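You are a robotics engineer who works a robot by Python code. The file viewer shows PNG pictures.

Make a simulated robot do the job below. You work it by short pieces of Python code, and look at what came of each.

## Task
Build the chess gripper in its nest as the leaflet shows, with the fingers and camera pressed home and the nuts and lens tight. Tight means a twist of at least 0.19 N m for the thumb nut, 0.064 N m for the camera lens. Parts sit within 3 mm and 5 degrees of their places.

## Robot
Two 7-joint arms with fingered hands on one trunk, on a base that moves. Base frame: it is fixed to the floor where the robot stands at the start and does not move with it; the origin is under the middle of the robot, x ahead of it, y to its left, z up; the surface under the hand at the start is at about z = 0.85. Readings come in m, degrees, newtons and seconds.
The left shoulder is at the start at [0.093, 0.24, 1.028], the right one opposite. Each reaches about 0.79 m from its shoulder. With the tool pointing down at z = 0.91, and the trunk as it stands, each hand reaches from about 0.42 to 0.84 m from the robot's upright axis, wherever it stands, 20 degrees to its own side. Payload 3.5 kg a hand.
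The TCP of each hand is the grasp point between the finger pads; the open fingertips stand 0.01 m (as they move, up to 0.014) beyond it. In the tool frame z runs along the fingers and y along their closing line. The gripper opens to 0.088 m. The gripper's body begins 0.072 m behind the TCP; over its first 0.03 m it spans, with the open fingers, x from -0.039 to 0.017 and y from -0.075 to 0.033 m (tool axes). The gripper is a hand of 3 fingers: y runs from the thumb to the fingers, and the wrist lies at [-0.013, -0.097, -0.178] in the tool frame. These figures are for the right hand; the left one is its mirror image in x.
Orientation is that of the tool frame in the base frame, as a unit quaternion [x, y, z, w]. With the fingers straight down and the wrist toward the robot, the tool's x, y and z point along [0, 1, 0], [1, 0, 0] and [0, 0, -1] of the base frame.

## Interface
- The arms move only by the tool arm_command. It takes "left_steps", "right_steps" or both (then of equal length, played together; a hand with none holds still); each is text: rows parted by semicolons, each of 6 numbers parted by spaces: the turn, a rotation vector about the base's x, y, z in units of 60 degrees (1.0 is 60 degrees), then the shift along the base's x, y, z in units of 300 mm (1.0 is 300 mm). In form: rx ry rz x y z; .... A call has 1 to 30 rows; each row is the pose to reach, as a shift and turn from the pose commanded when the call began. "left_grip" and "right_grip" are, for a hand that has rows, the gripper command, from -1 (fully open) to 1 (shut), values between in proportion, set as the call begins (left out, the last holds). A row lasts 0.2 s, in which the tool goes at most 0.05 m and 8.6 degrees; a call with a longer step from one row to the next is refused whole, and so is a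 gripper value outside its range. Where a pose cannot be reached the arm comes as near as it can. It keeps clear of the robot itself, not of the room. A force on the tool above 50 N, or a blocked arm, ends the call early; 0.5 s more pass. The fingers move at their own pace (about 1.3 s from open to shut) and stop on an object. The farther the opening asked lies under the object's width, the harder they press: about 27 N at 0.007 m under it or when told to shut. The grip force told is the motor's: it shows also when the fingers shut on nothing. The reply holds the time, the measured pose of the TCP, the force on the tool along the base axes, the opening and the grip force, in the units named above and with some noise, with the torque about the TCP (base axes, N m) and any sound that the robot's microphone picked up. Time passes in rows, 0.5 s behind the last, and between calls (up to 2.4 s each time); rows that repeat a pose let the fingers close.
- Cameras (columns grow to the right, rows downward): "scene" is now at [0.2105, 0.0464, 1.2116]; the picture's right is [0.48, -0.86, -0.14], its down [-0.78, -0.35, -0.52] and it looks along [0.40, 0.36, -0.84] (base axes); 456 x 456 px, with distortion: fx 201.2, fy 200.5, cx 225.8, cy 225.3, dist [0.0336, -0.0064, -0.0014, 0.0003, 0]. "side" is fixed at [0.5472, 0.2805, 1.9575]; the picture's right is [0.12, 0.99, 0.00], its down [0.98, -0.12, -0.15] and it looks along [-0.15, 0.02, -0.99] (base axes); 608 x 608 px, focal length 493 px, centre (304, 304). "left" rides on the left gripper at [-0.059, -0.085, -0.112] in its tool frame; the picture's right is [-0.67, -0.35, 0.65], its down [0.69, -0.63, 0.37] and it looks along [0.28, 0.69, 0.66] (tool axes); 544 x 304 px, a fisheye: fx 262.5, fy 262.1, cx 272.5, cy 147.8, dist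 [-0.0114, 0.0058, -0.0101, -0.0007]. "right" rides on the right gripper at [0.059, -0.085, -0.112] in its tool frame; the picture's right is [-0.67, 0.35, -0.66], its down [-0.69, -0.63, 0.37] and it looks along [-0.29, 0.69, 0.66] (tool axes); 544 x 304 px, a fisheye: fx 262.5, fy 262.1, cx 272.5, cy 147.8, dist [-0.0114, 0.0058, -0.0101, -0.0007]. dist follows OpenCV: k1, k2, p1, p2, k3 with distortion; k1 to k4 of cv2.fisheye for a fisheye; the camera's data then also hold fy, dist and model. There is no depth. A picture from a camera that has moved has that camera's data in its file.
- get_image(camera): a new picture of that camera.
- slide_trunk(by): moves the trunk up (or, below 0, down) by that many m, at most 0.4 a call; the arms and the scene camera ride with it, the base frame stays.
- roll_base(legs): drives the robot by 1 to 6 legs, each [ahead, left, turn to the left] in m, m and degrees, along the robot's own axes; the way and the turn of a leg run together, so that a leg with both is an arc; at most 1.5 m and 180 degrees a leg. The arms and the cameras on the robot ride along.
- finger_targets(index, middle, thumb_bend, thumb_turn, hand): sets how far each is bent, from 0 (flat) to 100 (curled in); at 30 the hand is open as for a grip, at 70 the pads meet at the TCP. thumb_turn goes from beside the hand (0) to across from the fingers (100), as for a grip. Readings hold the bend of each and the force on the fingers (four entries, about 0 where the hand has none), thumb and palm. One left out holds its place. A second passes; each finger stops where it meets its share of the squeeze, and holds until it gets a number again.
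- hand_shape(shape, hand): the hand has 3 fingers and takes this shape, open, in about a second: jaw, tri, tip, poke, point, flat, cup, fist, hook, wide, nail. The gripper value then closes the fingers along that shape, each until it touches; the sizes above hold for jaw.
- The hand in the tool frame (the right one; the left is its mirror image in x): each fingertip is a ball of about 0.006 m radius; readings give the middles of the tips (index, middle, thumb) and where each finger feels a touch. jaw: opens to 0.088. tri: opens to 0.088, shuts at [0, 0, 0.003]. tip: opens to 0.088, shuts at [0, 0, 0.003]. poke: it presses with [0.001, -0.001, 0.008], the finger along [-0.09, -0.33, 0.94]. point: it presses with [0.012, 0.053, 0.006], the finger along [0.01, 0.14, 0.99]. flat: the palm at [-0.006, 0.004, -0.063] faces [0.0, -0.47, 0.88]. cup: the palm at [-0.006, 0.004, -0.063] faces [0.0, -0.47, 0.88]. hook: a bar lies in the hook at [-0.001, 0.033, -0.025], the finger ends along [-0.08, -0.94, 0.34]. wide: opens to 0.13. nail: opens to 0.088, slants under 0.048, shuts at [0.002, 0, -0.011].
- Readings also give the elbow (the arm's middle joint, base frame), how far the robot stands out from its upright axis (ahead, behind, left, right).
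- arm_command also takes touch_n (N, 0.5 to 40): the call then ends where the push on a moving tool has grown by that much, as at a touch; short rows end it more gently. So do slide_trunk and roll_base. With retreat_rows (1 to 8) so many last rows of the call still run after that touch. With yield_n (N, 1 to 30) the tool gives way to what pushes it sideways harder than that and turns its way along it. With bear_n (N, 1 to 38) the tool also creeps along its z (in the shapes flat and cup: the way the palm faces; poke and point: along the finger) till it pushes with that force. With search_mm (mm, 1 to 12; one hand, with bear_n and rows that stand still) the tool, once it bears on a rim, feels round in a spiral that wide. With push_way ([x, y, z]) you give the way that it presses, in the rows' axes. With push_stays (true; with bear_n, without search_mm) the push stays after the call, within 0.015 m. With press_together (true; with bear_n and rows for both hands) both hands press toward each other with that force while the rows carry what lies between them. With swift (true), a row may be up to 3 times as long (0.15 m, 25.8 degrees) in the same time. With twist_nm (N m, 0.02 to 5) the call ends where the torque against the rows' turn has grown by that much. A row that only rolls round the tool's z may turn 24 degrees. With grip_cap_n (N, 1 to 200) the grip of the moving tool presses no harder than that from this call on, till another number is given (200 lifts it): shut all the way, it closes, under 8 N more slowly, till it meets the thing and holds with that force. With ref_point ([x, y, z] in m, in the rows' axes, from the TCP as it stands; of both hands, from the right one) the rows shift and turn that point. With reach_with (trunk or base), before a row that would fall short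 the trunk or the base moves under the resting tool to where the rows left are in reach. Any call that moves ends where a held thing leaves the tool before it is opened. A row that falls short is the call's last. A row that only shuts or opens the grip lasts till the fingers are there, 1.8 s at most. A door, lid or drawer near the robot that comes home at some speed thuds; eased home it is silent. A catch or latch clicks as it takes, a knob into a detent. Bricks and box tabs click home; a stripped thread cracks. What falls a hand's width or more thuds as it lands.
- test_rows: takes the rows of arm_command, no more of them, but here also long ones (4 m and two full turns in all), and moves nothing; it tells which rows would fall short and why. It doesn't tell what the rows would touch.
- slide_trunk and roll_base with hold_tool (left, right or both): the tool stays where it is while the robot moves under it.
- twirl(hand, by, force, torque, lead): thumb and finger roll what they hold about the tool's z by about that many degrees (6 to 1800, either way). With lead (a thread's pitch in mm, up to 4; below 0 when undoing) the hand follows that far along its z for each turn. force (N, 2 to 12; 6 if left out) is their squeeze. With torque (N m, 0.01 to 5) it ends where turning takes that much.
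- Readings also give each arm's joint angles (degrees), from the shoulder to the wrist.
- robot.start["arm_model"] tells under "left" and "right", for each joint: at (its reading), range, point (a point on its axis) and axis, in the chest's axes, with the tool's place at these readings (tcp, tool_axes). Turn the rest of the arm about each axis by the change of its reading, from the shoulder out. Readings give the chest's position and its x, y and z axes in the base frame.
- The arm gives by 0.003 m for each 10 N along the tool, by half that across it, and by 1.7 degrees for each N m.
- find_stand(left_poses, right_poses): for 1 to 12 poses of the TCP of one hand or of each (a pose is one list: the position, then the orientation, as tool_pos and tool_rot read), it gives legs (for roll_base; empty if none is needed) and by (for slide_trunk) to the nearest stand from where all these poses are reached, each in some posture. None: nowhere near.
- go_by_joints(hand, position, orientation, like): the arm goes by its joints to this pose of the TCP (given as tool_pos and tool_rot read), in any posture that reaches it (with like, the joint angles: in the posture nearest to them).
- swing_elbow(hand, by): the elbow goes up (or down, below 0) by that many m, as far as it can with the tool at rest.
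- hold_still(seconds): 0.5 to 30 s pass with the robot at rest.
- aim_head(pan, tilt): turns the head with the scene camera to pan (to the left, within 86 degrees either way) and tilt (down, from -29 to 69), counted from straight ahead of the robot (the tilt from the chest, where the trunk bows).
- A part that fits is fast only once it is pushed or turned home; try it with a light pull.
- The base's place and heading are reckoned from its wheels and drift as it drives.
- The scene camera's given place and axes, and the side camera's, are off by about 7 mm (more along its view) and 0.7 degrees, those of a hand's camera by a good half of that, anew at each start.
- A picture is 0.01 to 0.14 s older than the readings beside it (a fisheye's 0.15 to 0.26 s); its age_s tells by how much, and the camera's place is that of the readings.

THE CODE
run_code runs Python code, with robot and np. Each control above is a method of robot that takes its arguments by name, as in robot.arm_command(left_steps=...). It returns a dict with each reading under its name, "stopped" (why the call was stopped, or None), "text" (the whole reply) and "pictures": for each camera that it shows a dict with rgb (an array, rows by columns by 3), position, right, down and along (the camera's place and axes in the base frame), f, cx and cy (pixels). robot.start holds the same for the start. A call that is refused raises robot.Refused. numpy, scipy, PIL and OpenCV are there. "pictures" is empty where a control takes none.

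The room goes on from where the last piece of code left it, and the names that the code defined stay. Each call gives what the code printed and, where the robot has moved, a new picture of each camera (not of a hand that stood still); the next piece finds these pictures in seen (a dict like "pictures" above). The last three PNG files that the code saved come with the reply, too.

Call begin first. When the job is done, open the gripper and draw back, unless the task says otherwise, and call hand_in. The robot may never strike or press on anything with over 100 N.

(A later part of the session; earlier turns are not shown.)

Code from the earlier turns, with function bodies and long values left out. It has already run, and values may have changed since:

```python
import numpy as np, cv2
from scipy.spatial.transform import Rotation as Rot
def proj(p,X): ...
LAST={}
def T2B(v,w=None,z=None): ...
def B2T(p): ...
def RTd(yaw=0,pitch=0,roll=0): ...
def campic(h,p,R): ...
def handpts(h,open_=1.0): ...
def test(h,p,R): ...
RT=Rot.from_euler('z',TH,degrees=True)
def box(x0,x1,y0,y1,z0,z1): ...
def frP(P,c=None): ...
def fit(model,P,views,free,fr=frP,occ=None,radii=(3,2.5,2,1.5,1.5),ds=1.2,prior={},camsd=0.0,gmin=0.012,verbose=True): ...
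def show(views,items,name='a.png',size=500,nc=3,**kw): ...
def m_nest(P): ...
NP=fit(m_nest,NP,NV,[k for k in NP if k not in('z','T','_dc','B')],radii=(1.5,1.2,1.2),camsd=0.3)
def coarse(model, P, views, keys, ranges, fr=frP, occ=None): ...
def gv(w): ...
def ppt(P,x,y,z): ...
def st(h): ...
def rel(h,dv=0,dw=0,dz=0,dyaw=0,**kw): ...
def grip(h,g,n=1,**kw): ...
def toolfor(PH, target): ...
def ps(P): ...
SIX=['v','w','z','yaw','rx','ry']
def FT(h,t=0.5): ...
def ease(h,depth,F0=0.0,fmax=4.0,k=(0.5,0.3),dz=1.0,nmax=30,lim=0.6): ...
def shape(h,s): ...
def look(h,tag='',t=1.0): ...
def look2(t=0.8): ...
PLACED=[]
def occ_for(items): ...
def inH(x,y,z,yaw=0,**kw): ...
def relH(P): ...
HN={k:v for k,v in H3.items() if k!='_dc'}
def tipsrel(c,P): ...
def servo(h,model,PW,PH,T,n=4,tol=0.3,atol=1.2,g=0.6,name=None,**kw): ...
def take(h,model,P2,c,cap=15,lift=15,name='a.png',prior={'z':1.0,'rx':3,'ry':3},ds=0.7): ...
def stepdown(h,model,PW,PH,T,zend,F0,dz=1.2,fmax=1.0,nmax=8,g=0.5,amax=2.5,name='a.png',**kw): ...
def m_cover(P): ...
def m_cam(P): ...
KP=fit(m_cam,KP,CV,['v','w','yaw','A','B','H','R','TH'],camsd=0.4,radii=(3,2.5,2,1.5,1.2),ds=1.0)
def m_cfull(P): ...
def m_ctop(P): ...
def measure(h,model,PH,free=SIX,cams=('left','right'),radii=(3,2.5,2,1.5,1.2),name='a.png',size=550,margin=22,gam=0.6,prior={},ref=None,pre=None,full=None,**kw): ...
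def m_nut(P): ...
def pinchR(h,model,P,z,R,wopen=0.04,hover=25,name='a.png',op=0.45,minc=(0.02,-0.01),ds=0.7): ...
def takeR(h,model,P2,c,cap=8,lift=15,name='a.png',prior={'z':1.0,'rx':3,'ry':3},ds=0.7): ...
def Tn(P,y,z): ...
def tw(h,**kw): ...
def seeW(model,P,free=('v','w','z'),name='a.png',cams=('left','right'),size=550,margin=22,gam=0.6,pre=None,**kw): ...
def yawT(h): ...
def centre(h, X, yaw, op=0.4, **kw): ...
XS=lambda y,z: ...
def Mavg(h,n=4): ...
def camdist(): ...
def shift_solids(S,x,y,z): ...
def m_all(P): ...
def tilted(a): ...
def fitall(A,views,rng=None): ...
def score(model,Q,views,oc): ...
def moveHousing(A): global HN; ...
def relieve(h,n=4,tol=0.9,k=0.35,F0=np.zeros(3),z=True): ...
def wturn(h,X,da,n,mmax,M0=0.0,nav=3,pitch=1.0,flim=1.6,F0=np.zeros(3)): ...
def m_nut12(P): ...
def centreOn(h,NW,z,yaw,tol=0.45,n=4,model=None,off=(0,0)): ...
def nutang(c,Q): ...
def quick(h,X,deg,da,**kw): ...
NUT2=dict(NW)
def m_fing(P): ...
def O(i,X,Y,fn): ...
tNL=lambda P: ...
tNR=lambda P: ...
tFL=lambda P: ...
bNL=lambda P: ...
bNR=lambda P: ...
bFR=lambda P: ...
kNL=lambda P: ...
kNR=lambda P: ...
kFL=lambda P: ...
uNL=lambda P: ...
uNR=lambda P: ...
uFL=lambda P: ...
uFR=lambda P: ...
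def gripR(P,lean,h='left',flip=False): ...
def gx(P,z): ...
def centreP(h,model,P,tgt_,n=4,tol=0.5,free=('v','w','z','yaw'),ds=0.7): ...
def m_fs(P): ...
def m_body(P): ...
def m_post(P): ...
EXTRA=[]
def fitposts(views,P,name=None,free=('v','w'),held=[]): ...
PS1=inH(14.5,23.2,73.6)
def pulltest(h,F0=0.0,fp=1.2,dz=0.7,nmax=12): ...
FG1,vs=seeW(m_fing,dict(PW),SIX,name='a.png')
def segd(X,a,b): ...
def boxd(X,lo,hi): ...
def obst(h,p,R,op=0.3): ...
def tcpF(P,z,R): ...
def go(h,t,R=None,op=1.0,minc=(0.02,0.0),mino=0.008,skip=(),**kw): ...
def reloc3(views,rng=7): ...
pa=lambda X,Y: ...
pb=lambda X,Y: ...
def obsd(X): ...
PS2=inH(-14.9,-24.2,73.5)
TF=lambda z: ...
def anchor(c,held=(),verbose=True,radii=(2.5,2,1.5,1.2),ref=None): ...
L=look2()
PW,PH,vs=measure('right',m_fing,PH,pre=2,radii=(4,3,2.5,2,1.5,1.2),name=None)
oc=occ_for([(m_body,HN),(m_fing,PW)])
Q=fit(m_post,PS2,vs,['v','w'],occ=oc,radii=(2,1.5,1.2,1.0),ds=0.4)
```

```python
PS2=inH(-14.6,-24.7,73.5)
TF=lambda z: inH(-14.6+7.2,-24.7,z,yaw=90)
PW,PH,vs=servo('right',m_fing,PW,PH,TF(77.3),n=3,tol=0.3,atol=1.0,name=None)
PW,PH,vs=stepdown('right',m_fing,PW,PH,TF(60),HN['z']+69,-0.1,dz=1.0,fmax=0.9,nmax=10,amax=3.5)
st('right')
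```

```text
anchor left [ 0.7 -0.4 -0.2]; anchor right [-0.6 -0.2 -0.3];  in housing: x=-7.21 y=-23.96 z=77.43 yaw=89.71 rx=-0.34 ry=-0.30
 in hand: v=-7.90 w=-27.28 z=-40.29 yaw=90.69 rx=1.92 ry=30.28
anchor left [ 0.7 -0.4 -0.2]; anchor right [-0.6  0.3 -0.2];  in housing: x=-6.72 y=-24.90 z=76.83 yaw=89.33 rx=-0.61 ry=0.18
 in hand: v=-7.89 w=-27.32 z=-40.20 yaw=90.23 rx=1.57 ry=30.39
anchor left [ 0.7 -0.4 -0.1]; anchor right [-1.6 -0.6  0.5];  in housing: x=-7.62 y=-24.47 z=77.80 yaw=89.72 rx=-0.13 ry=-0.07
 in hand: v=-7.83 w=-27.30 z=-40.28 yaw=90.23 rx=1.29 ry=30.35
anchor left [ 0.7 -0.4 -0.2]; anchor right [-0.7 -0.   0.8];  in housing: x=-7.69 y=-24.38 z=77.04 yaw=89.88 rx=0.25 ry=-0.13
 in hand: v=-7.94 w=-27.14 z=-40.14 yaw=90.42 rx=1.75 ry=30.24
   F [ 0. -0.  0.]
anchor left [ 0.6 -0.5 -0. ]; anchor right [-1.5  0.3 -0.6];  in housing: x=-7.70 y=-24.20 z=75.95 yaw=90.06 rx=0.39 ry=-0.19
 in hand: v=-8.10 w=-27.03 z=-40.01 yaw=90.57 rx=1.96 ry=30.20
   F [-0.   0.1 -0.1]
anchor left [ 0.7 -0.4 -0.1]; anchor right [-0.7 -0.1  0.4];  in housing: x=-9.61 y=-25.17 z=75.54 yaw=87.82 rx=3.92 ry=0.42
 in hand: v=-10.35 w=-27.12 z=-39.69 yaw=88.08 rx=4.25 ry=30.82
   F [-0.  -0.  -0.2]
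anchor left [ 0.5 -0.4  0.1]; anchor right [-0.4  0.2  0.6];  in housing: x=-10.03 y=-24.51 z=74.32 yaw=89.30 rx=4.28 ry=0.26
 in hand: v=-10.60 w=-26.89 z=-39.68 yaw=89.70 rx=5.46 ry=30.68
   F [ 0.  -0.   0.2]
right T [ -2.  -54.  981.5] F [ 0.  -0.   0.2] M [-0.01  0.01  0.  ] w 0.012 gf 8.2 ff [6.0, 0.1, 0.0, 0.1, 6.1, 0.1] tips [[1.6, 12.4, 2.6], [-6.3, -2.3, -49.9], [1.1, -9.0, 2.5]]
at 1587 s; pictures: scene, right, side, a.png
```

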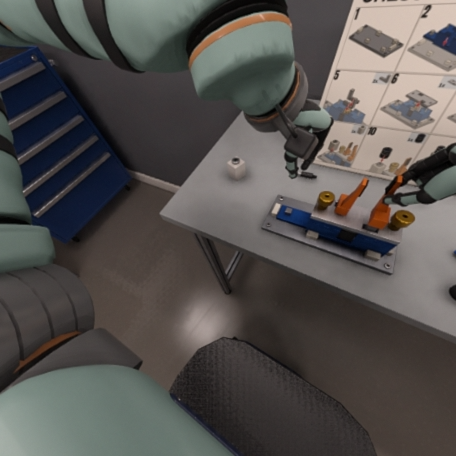

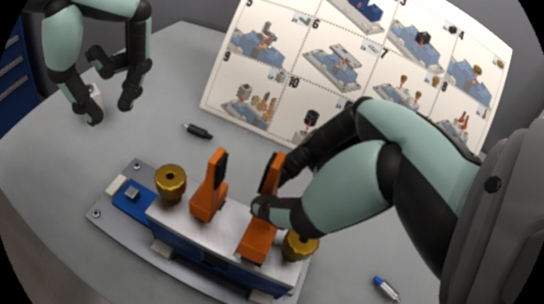

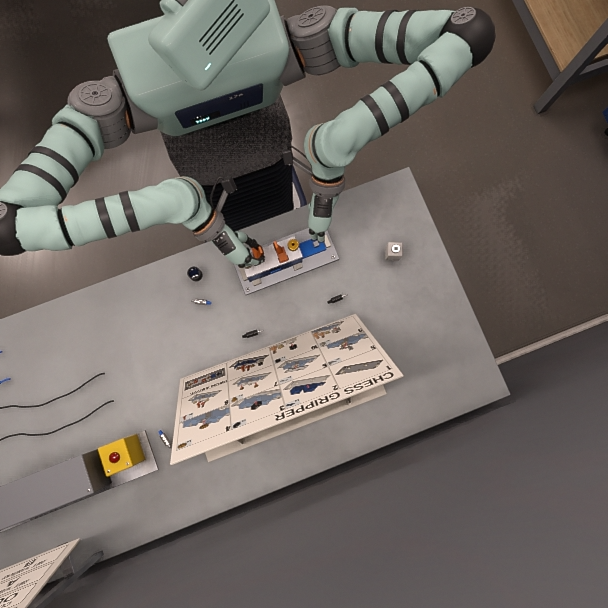

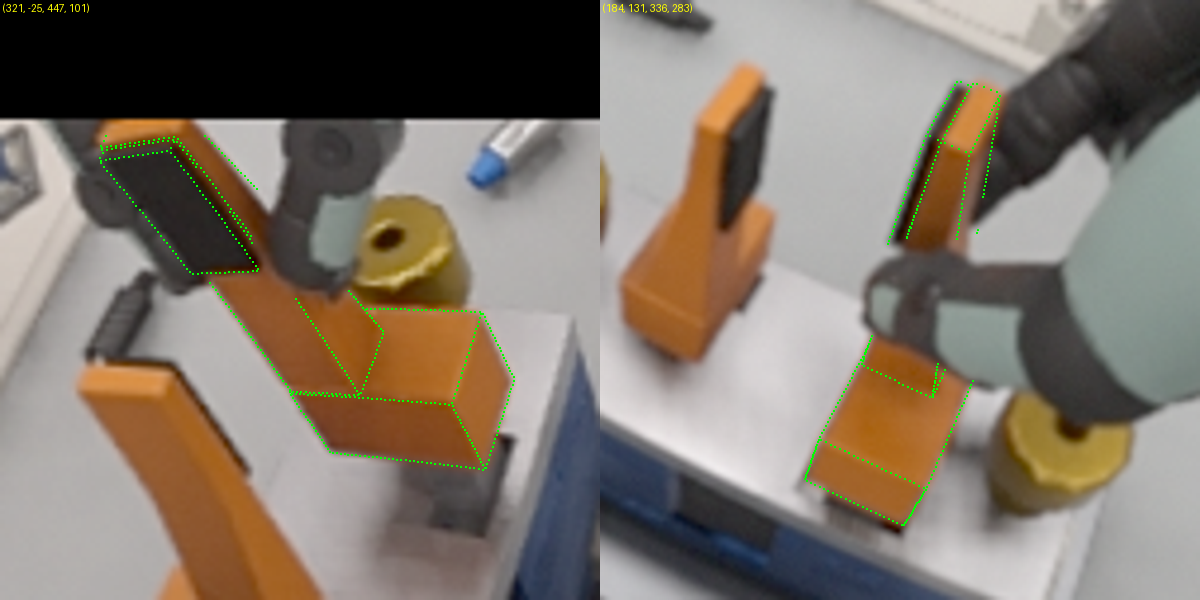

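```python
rel('right',dz=2.5)
PW,PH,vs=measure('right',m_fing,PH,name=None,verbose=False)
for k in range(4):
    PW,PH,vs=servo('right',m_fing,PW,PH,TF(76.3),n=3,tol=0.35,atol=1.5,name=None)
    e=np.array([PW[q]-TF(76.3)[q] for q in SIX])
    if np.abs(e[:2]).max()<0.55 and np.abs(e[3:]).max()<2: break
print('e',e.round(2))
if np.abs(e[:2]).max()<0.55:
    PW,PH,vs=stepdown('right',m_fing,PW,PH,TF(60),HN['z']+69.5,-0.1,dz=2.2,fmax=0.9,nmax=4,amax=3.0)
st('right')
```

```text
anchor left [ 0.7 -0.4 -0.1]; anchor right [-0.7 -0.3  0.1];  in housing: x=-7.60 y=-26.05 z=76.40 yaw=94.05 rx=2.42 ry=0.37
 in hand: v=-8.64 w=-28.69 z=-39.31 yaw=95.23 rx=6.38 ry=30.57
anchor left [ 0.7 -0.5  0. ]; anchor right [ 0.3 -0.9 -0.5];  in housing: x=-7.88 y=-24.03 z=76.14 yaw=88.82 rx=0.49 ry=-0.46
 in hand: v=-9.00 w=-27.62 z=-40.21 yaw=92.01 rx=4.50 ry=30.26
anchor left [ 0.6 -0.5 -0. ]; anchor right [-0.6  0.1  0.1];  in housing: x=-7.68 y=-24.48 z=75.96 yaw=89.42 rx=0.34 ry=-0.07
 in hand: v=-8.97 w=-27.60 z=-40.13 yaw=92.13 rx=4.57 ry=30.25
e [-0.28  0.22 -0.34 -0.58  0.34 -0.07]
anchor left [ 0.6 -0.4  0. ]; anchor right [-1.4 -0.9  0.7];  in housing: x=-7.54 y=-24.40 z=73.95 yaw=89.60 rx=0.42 ry=-0.12
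 in hand: v=-9.06 w=-27.57 z=-40.20 yaw=92.27 rx=4.68 ry=30.16
   F [-0.1 -0.1 -0.2]
anchor left [ 0.5 -0.4  0.1]; anchor right [-0.7 -0.8  0.4];  in housing: x=-7.93 y=-24.65 z=71.68 yaw=89.33 rx=1.13 ry=-0.20
 in hand: v=-9.68 w=-27.35 z=-39.96 yaw=92.03 rx=5.28 ry=30.12
   F [-0.3  0.1 -0.2]
anchor left [ 0.6 -0.4 -0. ]; anchor right [-1.1 -0.1 -0.5];  in housing: x=-7.84 y=-24.53 z=69.24 yaw=89.45 rx=0.98 ry=-0.51
 in hand: v=-9.69 w=-27.20 z=-40.23 yaw=92.05 rx=5.07 ry=29.82
   F [-0.  -0.2 -0.3]
right T [ -2.1 -54.2 975.4] F [-0.  -0.2 -0.3] M [ 0.01 -0.   -0.03] w 0.0116 gf 8.0 ff [5.9, 0.1, 0.0, 0.0, 5.9, 0.1] tips [[1.6, 12.4, 2.6], [-6.3, -2.3, -49.9], [0.7, -9.4, 2.0]]
at 1596 s; pictures: scene, right, side, a.png
```

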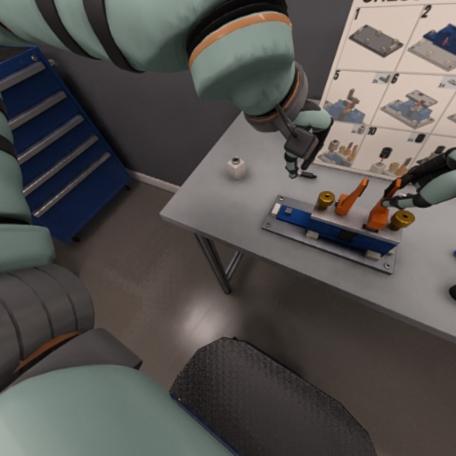

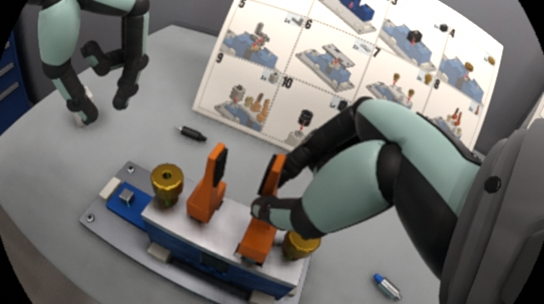

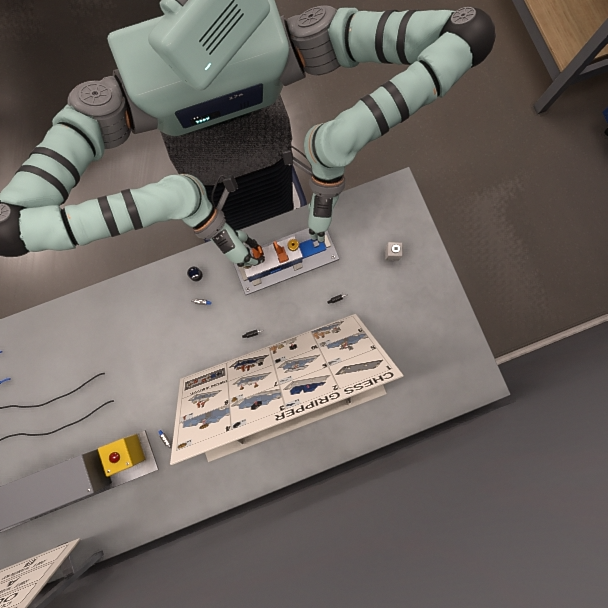

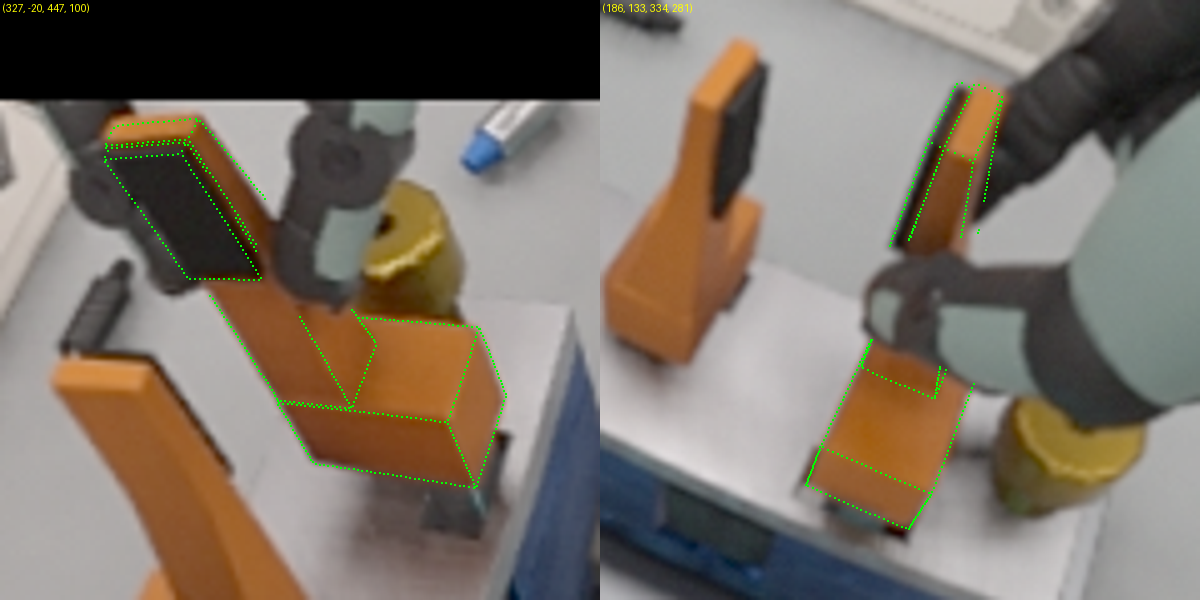

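```python
F=ease('right',14,F0=-0.2,fmax=5.5,dz=1.0,nmax=16,k=(0.4,0.4))
PW,PH,vs=measure('right',m_fing,PH,pre=1,verbose=False); st('right')
```

```text
0 [ -2.3 -53.7 974.9] F [ 0.1  0.3 -0.2] M [-0.02 -0.03 -0.03]
1 [ -2.6 -53.4 975.9] F [-0.4 -0.3  0.4] M [ 0.   -0.02 -0.02]
2 [ -1.3 -54.8 973.4] F [-0.2 -0.2  0. ] M [-0.01  0.    0.  ]
3 [ -2.5 -54.5 972.6] F [ 0.4  0.1 -0.6] M [-0.01 -0.02  0.01]
4 [ -2.3 -54.9 972.1] F [ 0.2  0.1 -0. ] M [-0.03  0.01  0.01]
5 [ -3.2 -54.8 970.8] F [-0.  -0.1 -0.4] M [-0.03  0.02  0.  ]
6 [ -3.  -55.3 970.4] F [-0.2 -0.1  0.1] M [0.02 0.   0.01]
7 [ -2.2 -54.1 968.8] F [-0.1  0.5 -0.6] M [0.   0.01 0.  ]
8 [ -2.3 -55.  968.6] F [-0.1  0.1 -0. ] M [ 0.01 -0.01  0.01]
9 [ -1.6 -54.5 966.7] F [-0.1  0.4  0.2] M [0.01 0.01 0.01]
10 [ -1.4 -54.1 966.9] F [0.6 0.3 2.2] M [-0.01  0.    0.03]
   | heard: snap
11 [ -1.6 -54.  966.7] F [ 0.2 -0.   3.8] M [ 0.02  0.   -0.01]
12 [ -1.7 -53.7 965.2] F [ 0.5 -0.8  5.4] M [-0.03  0.02  0.03]
anchor left [ 0.8 -0.5 -0.5]; anchor right [-0.5 -0.2 -0.1];  in housing: x=-8.44 y=-24.62 z=60.64 yaw=88.07 rx=2.05 ry=0.33
 in hand: v=-10.90 w=-26.67 z=-37.73 yaw=90.64 rx=5.63 ry=30.77
right T [ -1.8 -53.7 965.2] F [ 0.2 -0.8  5.1] M [-0.01  0.   -0.01] w 0.0139 gf 8.1 ff [7.6, 0.0, 0.1, 0.0, 7.2, 0.0] tips [[1.1, 12.4, 2.7], [-6.3, -2.3, -49.9], [1.3, -9.4, 1.5]]
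at 1610 s; pictures: scene, right, side, a.png
```

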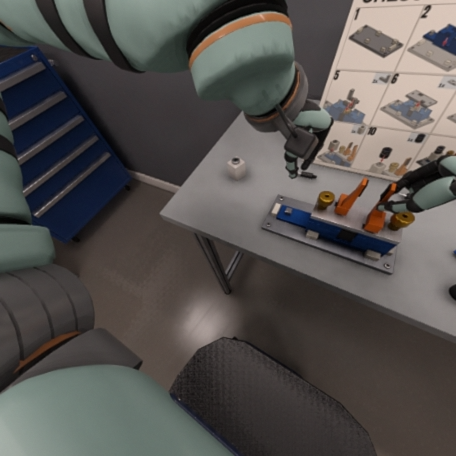

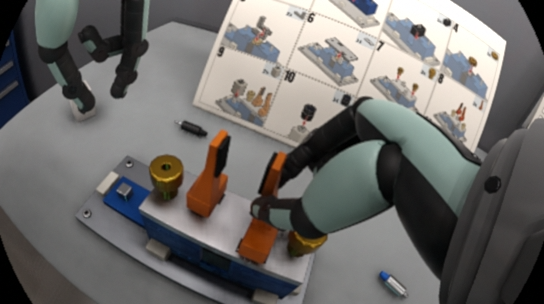

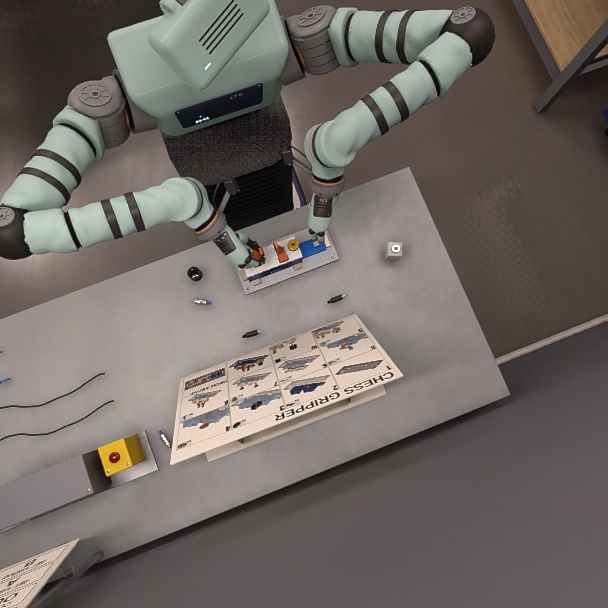

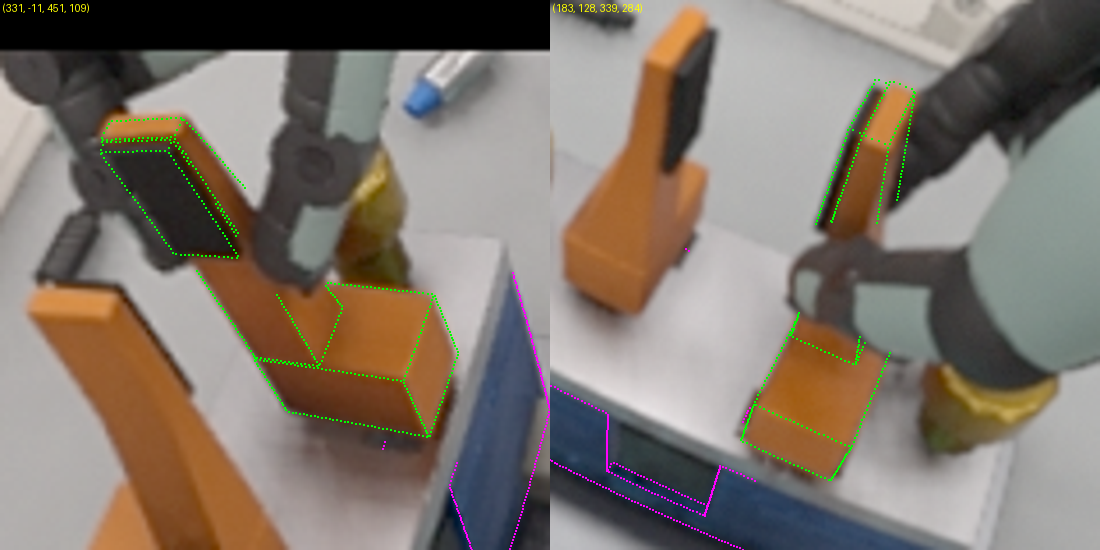

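```python
ok=pulltest('right',-0.2,1.0); print(ok)
PW,PH,vs=measure('right',m_fing,PH,pre=1,verbose=False,name=None)
if ok and PW['z']-HN['z']<63.5:
    rel('right',dz=-2.0); print(FT('right'))
    grip('right',gv(0.03))
    rel('right',dw=-22,dz=35,step=0.006)
    rel('right',dw=-30,dz=10,step=0.01)
    FG2,vs=seeW(m_fing,dict(PW),SIX,name='a.png')
    PLACED.append((m_fing,FG2)); EXTRA.append((m_fing,FG2))
    Q=fit(m_fing,FG1,vs,SIX,ds=0.8,radii=(2.5,2,1.5,1.2),occ=occ_for([(m_body,HN),(m_fing,FG2)])); Q.pop('_dc'); print(relH(Q)); FG1.update(Q)
```

```text
0 [ -1.7 -53.6 965.2] [ 0.2 -1.1  5.1]
1 [ -1.6 -54.  965.7] [0.3 0.5 2.7]
2 [ -2.1 -54.7 966.9] [-0.5  0.2  1. ]
3 [ -2.  -54.7 966.8] [-0.4 -0.   0.6]
4 [ -2.1 -54.4 967.3] [ 0.  -0.1 -0.7]
5 [ -2.4 -53.1 967.6] [-0.5  0.1 -1.2]
True
anchor left [ 0.7 -0.5 -0.2]; anchor right [-1.   0.5  0.4];  in housing: x=-8.06 y=-25.23 z=61.08 yaw=89.03 rx=0.81 ry=0.39
 in hand: v=-10.38 w=-28.17 z=-39.02 yaw=91.73 rx=4.82 ry=30.68
(array([0.5847, 0.0255, 1.61  ]), array([-0.0169,  0.0147, -0.01  ]))
right T [ -1.8 -53.3 966.8] F [0.4 0.  0.1] M [ 0.01 -0.02  0.01] w 0.0301 gf 0.0 ff [0.0, 0.0, 0.0, 0.0, 0.0, 0.1] tips [[-0.3, 21.4, 2.4], [-7.0, -3.8, -40.0], [-0.9, -21.0, 2.6]]
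anchor left [ 0.4 -0.4  0.4]; anchor right [-0.   0.1  0.7]; fit n 979 med px 0.29 inl 0.84 v=-8.63(0.09) w=-57.04(0.06) z=918.59(0.08) yaw=90.07(0.26) rx=0.57(0.13) ry=-0.16(0.08)
 in housing: x=-7.84 y=-24.39 z=60.32 yaw=89.99 rx=0.57 ry=-0.16
fit n 961 med px 0.35 inl 0.71 v=7.25(0.09) w=-9.11(0.07) z=918.51(0.08) yaw=-90.21(0.29) rx=-0.41(0.12) ry=0.16(0.08)
x=8.12 y=23.52 z=60.24 yaw=-90.28 rx=-0.41 ry=0.16
at 1623 s; pictures: scene, right, side, a.png
```

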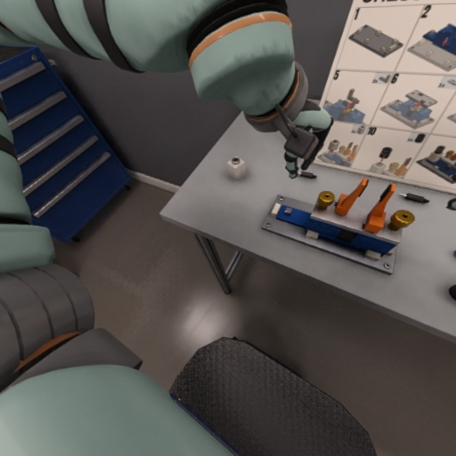

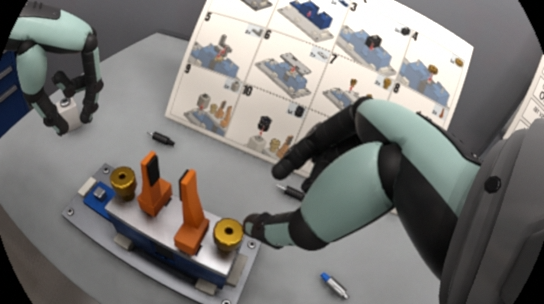

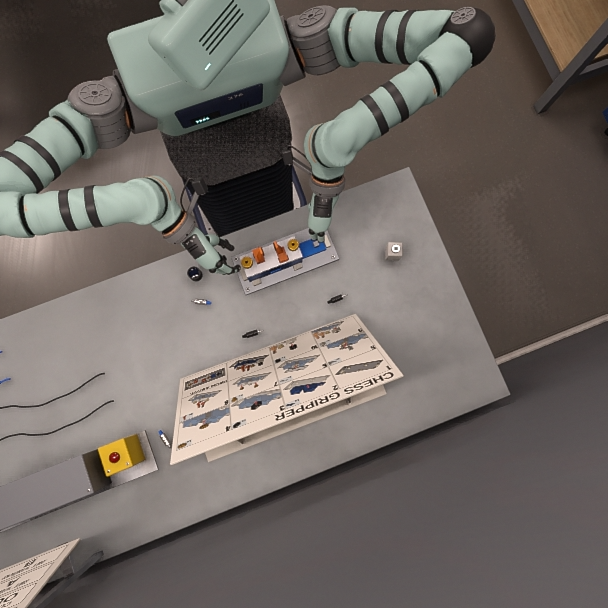

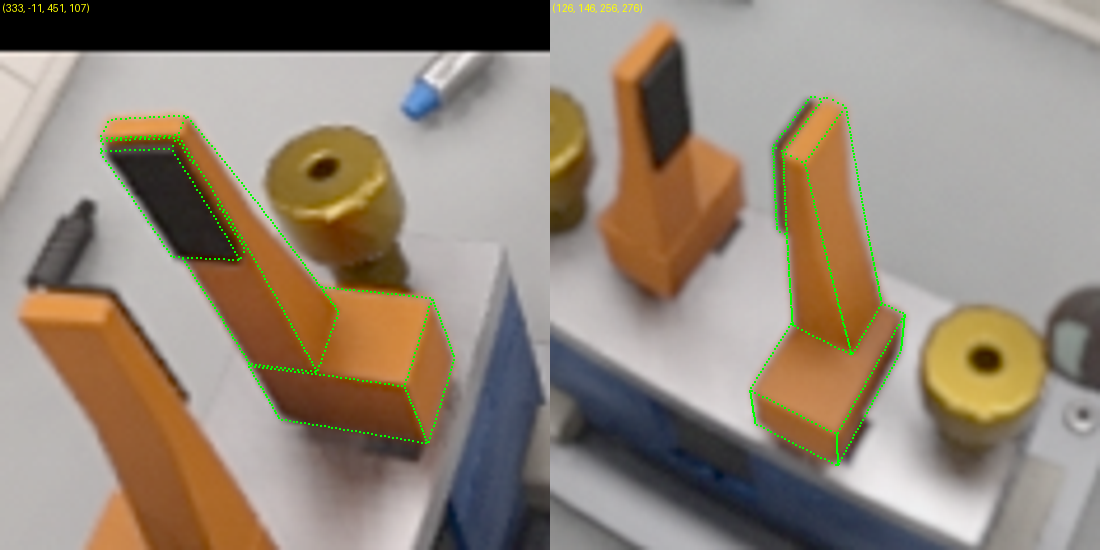

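```python
def m_cpost(P): return [box(-P['a'],P['a'],-P['b'],P['b'],-10.7,0)]
CP=inH(0,108.36,19.2,a=5.66,b=5.66)
CV=[vs[0],vs[1]]
go('left',np.array([0.02,0.14,0.96]),RTd(-15),op=0.15,step=0.02); c=look('left'); CV.append(anchor(c))
go('right',np.array([0.06,-0.17,1.0]),RTd(25),op=0.3,step=0.02)
KV=[c]
for t,y in [((0.06,0.29,0.935),-5),((0.13,0.30,0.94),15),((0.12,0.25,0.955),60)]:
    try:
        go('left',np.array(t),RTd(y),op=0.15,step=0.025); KV.append(look('left'))
    except Exception as e: print(t,y,e)
CP=fit(m_cpost,CP,CV,['v','w','z','a','b','yaw'],occ=occ_for([(m_nut,NUT2)]),radii=(2,1.5,1.2,1),ds=0.4,prior={'a':1,'b':1,'z':1}); CP.pop('_dc'); print(relH(CP))
KP.update(rx=0,ry=0); KP=fit(m_cam,KP,KV,['v','w','yaw','A','B','H','R','TH'],camsd=0.5,ds=0.7,prior={k:1 for k in('A','B','H','R','TH')})
show(KV,[(m_cam,KP)],'a.png',size=450,margin=8,gam=0.8,nc=4,side=True); show(CV,[(m_cpost,CP)],'b.png',size=400,margin=8); KP.pop('_dc')
print(test('left',T2B(0.08,0.235,0.885),RTd(KP['yaw']))[:200])
```

```text
anchor left [-0.6 -0.7 -0.6]; fit n 703 med px 0.24 inl 0.88 v=-1.13(0.09) w=75.68(0.05) z=877.45(0.20) a=5.79(0.05) b=5.59(0.05) yaw=2.21(0.61)
x=-0.15 y=108.32 z=19.17 yaw=2.13 rx=0.00 ry=0.00
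fit n 1648 med px 0.23 inl 0.80 v=77.22(0.27) w=234.97(0.26) yaw=-22.96(0.13) A=15.78(0.05) B=15.71(0.05) H=41.33(0.21) R=8.95(0.04) TH=48.17(0.22)
 cam shifts [[0.1, -1.1, -0.5], [0.1, 0.2, -0.2], [0.2, 0.8, -0.2], [-0.4, 0.1, 0.5]]
every row is in reach
left fingertips at the last pose, as now bent (base frame): [[0.304, 0.52, 0.882], [0.291, 0.529, 0.924], [0.281, 0.523, 0.882]]
at 1636 s; pictures: scene, right, left, side, a.png, b.png
```

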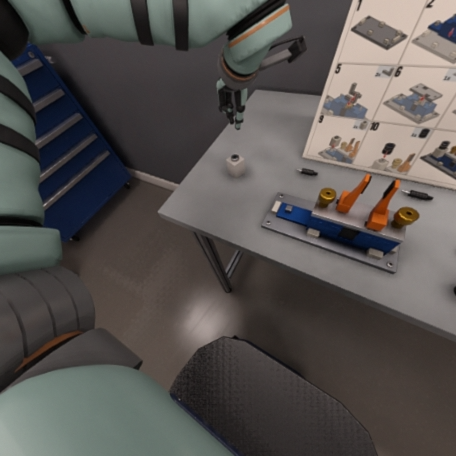

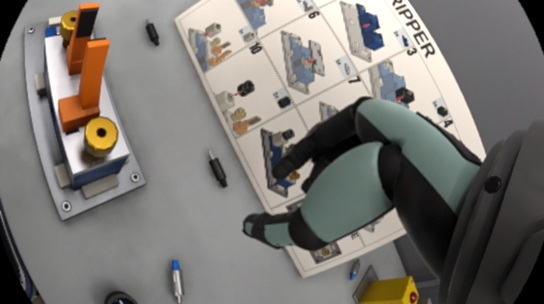

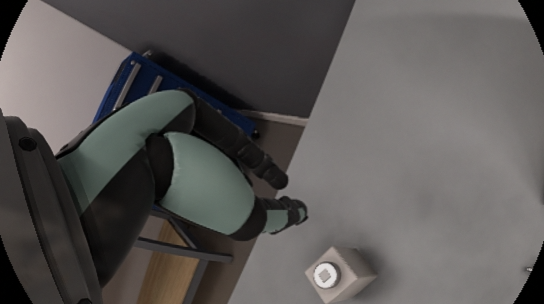

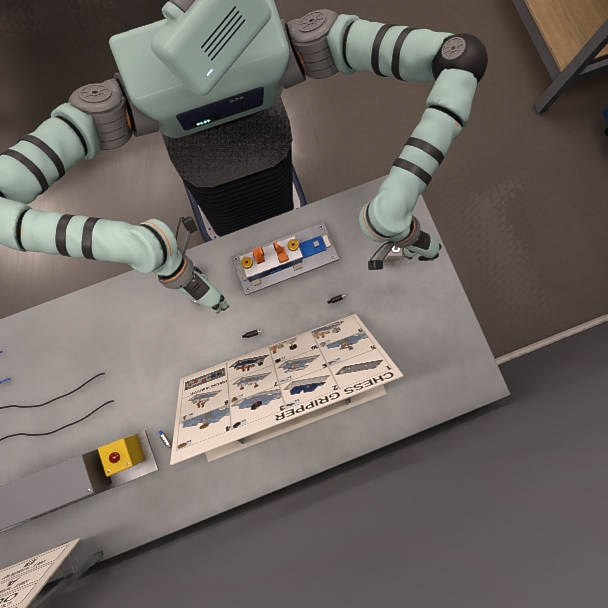

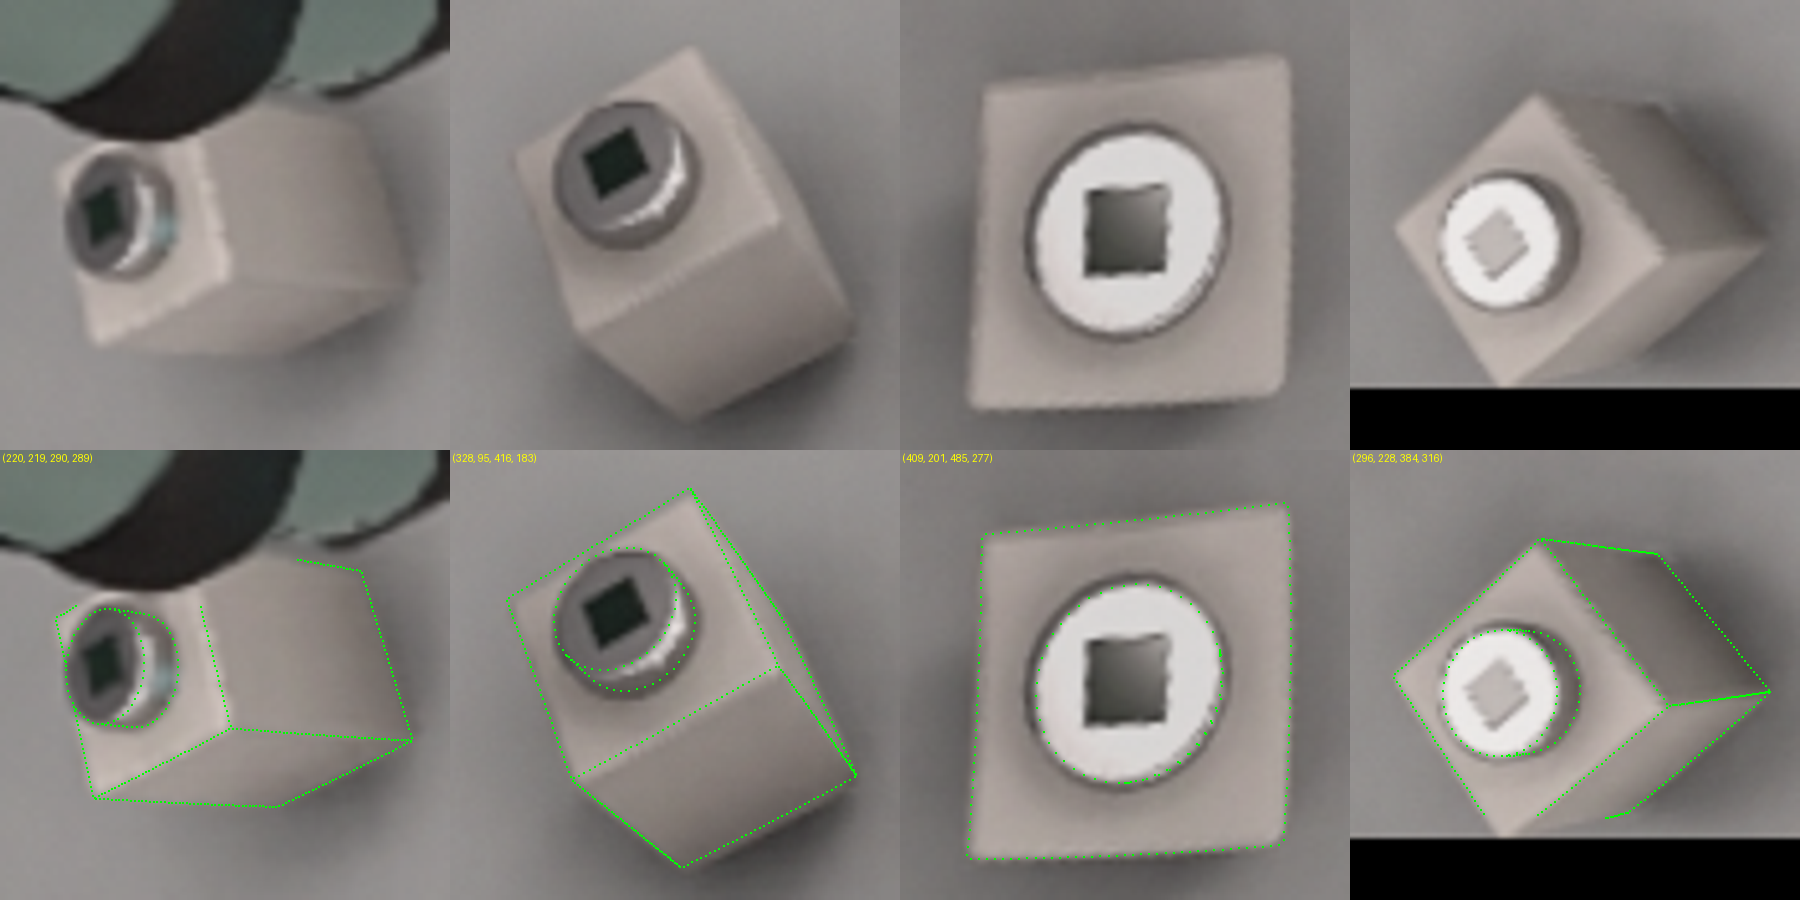

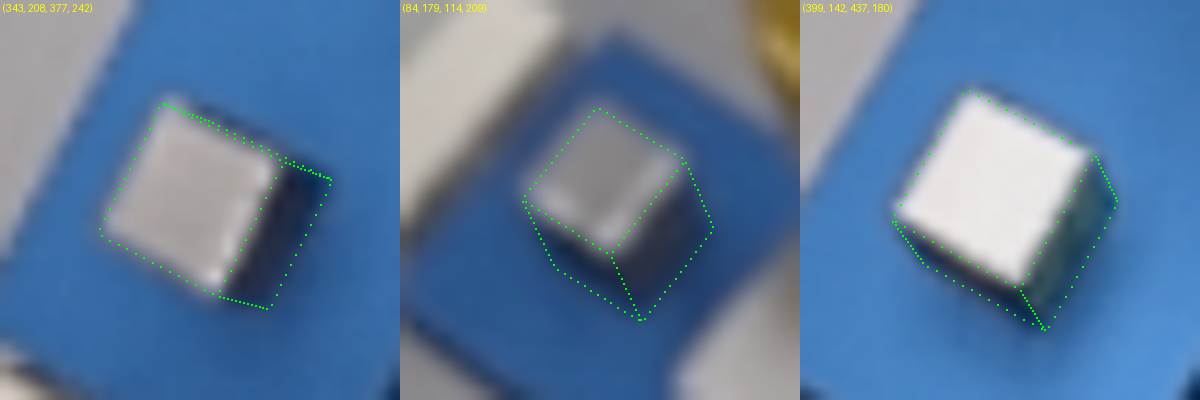

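```python
KP.update(A=15.75,B=15.75,R=9.4,TH=47.8)
go('left',np.array([0.085,0.235,0.96]),RTd(15),op=0.15,step=0.02)
shape('left','jaw'); grip('left',gv(0.05))
R=RTd(KP['yaw']); zk=27
def tcpK(P,z): return B2T(T2B(ppt(P,0,0,z))-R.apply([0.0012,-0.0003,0.003]))
go('left',tcpK(KP,zk+35),R,op=0.55,step=0.015)
c=look('left'); P1=fit(m_cam,KP,[c],['v','w','yaw'],ds=0.7,prior={'yaw':0.7}); P1.pop('_dc')
r=go('left',tcpK(P1,zk),R,op=0.55,step=0.004,touch_n=2); print(r['stopped'])
for i in range(3):
    c=look('left'); P2=fit(m_cam,P1,[c],['v','w','z','yaw'],ds=0.7,prior={'z':0.4,'yaw':0.7},radii=(2.5,2,1.5,1.2)); P2.pop('_dc')
    t=tipsrel(c,P2); m=(t[0]+t[1])/4+t[2]/2; e=np.array([0,0,zk])-m; print(t.tolist(),e.round(1))
    if np.abs(e[:2]).max()<0.7 or i==2: break
    rel('left',*(0.6*Rot.from_euler('z',P2['yaw'],degrees=True).apply(e)))
show([c],[(m_cam,P2)],'a.png',size=600,margin=25,gam=0.7)
```

```text
left T [ 85.6 236.  960.1] F [ 0.6 -0.1 -0.2] M [ 0.02 -0.01 -0.05] w 0.0823 gf 0.1 ff [0.0, 0.1, 0.1, 0.1, 0.1, 0.0] tips [[-4.9, 49.8, 1.8], [8.3, 49.6, 3.0], [0.2, -49.8, 1.4]]
left T [ 85.6 236.  960.1] F [-0.3 -0.4 -0.1] M [ 0.    0.   -0.01] w 0.0493 gf 0.1 ff [0.0, 0.0, 0.1, 0.1, 0.0, 0.1] tips [[-5.2, 31.1, 2.9], [8.5, 30.8, 3.6], [-0.3, -30.8, 1.8]]
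fit n 441 med px 0.26 inl 0.74 v=76.04(0.06) w=235.66(0.05) yaw=-22.82(0.22)
None
fit n 311 med px 0.19 inl 0.81 v=76.72(0.22) w=235.83(0.05) z=850.62(0.28) yaw=-22.81(0.20)
[[29.4, -4.3, 28.2], [29.2, 9.4, 27.4], [-32.5, 0.8, 29.2]] [ 1.6 -1.7 -1.5]
fit n 331 med px 0.29 inl 0.69 v=75.90(0.21) w=235.19(0.05) z=850.82(0.23) yaw=-22.70(0.20)
[[30.7, -5.2, 26.1], [30.5, 8.5, 25.4], [-31.2, -0.0, 27.1]] [ 0.3 -0.8  0.6]
fit n 298 med px 0.17 inl 0.84 v=76.89(0.21) w=234.71(0.04) z=850.13(0.26) yaw=-22.70(0.19)
[[29.7, -6.2, 27.8], [29.5, 7.5, 27.1], [-32.2, -1.0, 28.8]] [ 1.3  0.2 -1.1]
at 1650 s; pictures: scene, left, side, a.png
```

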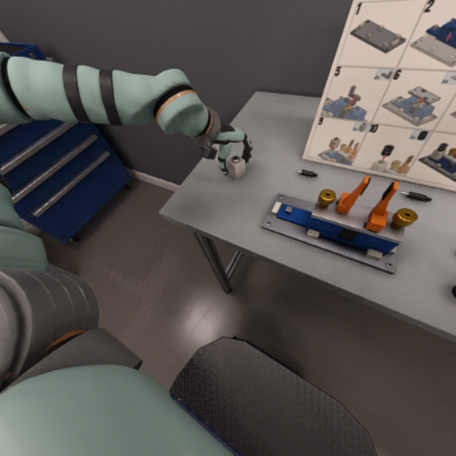

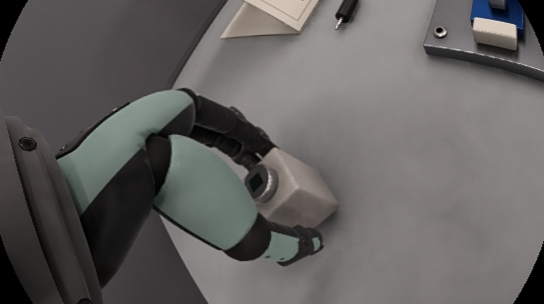

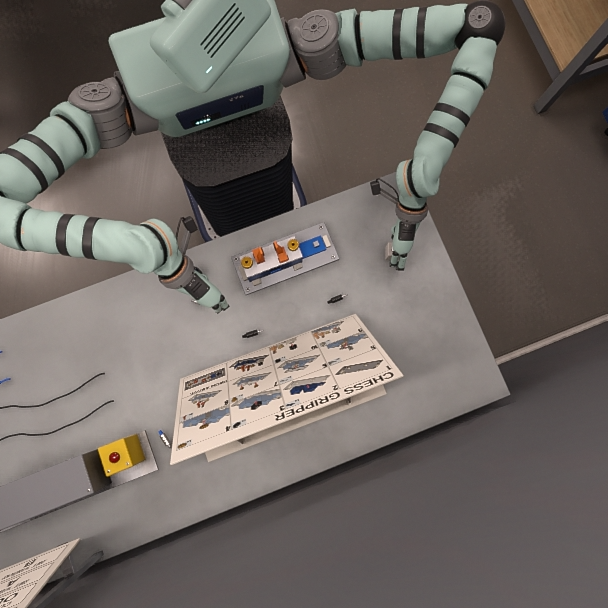

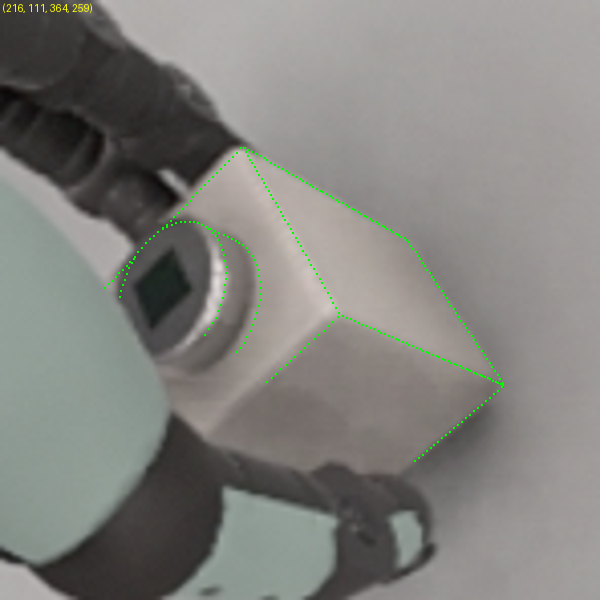

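```python
grip('left',gv(0.038))
PH=take('left',m_cam,P2,c,cap=10,lift=15,prior={'z':1.0,'rx':3,'ry':3,'yaw':3}); print(ps(PH),LAST['left_touch'])
TK=lambda z: inH(-0.1,108.35,z,yaw=0)
p,R=toolfor(PH,TK(22)); print(B2T(p),obst('left',p,R,0.4))
pl,Rl_=toolfor(PH,TK(9)); print(obst('left',pl,Rl_,0.4))
HL=handpts('left',0.4); XL=p+R.apply(HL[:,:3])
for t,Rr in[((0.09,0.0,0.97),RTd(30)),((0.10,0.0,0.95),RTd(35)),((0.10,0.02,0.95),RTd(35,0,20)),((0.11,0.03,0.94),RTd(40,0,25)),((0.12,0.02,0.93),RTd(40,0,15))]:
    pr=T2B(np.array(t)); cc=campic('right',pr,Rr); HR=handpts('right',0.15); XR=pr+Rr.apply(HR[:,:3])
    dd=(np.linalg.norm(XL[:,None]-XR[None],axis=2)-HL[:,3][:,None]-HR[:,3][None]).min(); o=obst('right',pr,Rr,0.15)
    print(t,B2T(cc['position']).round(3),proj(cc,[T2B(ppt(HN,0,108,20))]).round(0).tolist(),'hands %.3f'%dd,{k:o[k] for k in('nuts','fing0','fing1','leaf')},test('right',pr,Rr)[:22])
```

```text
left T [ 75.6 234.9 881. ] F [0.3 0.  0.2] M [0.   0.   0.02] w 0.0372 gf 0.0 ff [0.1, 0.0, 0.0, 0.0, 0.1, 0.1] tips [[-4.5, 23.4, 2.7], [8.4, 25.1, 2.8], [-0.8, -24.8, 2.8]]
left T [ 75.6 235.  881. ] F [ 0.4 -0.5 -0.1] M [0.   0.   0.02] w 0.0264 gf 10.3 ff [5.4, 3.7, 0.0, 0.0, 9.1, 0.0] tips [[-5.1, 19.5, 3.3], [8.5, 20.3, 4.4], [0.4, -19.7, 2.8]]
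left T [ 77.  234.3 894.6] F [-0.2  0.2 -0.9] M [-0.02  0.    0.01] w 0.0264 gf 10.2 ff [5.6, 3.7, 0.0, 0.0, 9.1, 0.1] tips [[-5.1, 19.5, 3.3], [8.5, 20.3, 4.4], [0.4, -19.7, 2.8]]
fit n 327 med px 0.31 inl 0.81 v=-1.46(0.19) w=-0.13(0.12) z=-28.85(0.33) yaw=0.14(0.25) rx=-0.60(0.16) ry=1.28(0.28)
world v=75.25 w=234.92 z=865.46 yaw=-22.83 rx=-0.66 ry=1.20 [[20.4, -5.3, 26.0], [-18.8, 0.3, 25.6]]
v=-1.46 w=-0.13 z=-28.85 yaw=0.14 rx=-0.60 ry=1.28 [[-0.0045, 0.0161, 0.003], [0.0092, 0.0159, 0.0045], [0.0009, -0.0164, 0.0031]]
[-0.0003  0.0755  0.9091] {'housing': 0.028, 'nuts': 0.034, 'fing0': 0.06, 'fing1': 0.084, 'ybox': 0.539, 'wall': 0.436, 'leaf': 0.148, 'stand': 0.158}
{'housing': 0.024, 'nuts': 0.031, 'fing0': 0.058, 'fing1': 0.081, 'ybox': 0.539, 'wall': 0.436, 'leaf': 0.141, 'stand': 0.153}
(0.09, 0.0, 0.97) [-0.013  0.009  1.082] [[66.0, 163.0]] hands 0.033 {'nuts': 0.068, 'fing0': 0.047, 'fing1': 0.05, 'leaf': 0.101} every row is in reach

(0.1, 0.0, 0.95) [-0.004 -0.     1.062] [[59.0, 143.0]] hands 0.037 {'nuts': 0.07, 'fing0': 0.047, 'fing1': 0.049, 'leaf': 0.083} every row is in reach

(0.1, 0.02, 0.95) [ 0.02  -0.015  1.076] [[92.0, 210.0]] hands 0.057 {'nuts': 0.07, 'fing0': 0.058, 'fing1': 0.059, 'leaf': 0.076} every row is in reach

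(0.11, 0.03, 0.94) [ 0.041 -0.02   1.067] [[90.0, 217.0]] hands 0.058 {'nuts': 0.077, 'fing0': 0.06, 'fing1': 0.064, 'leaf': 0.062} every row is in reach

(0.12, 0.02, 0.93) [ 0.037 -0.013  1.054] [[59.0, 182.0]] hands 0.061 {'nuts': 0.083, 'fing0': 0.047, 'fing1': 0.054, 'leaf': 0.051} every row is in reach
at 1655 s; pictures: scene, left, side, a.png
```

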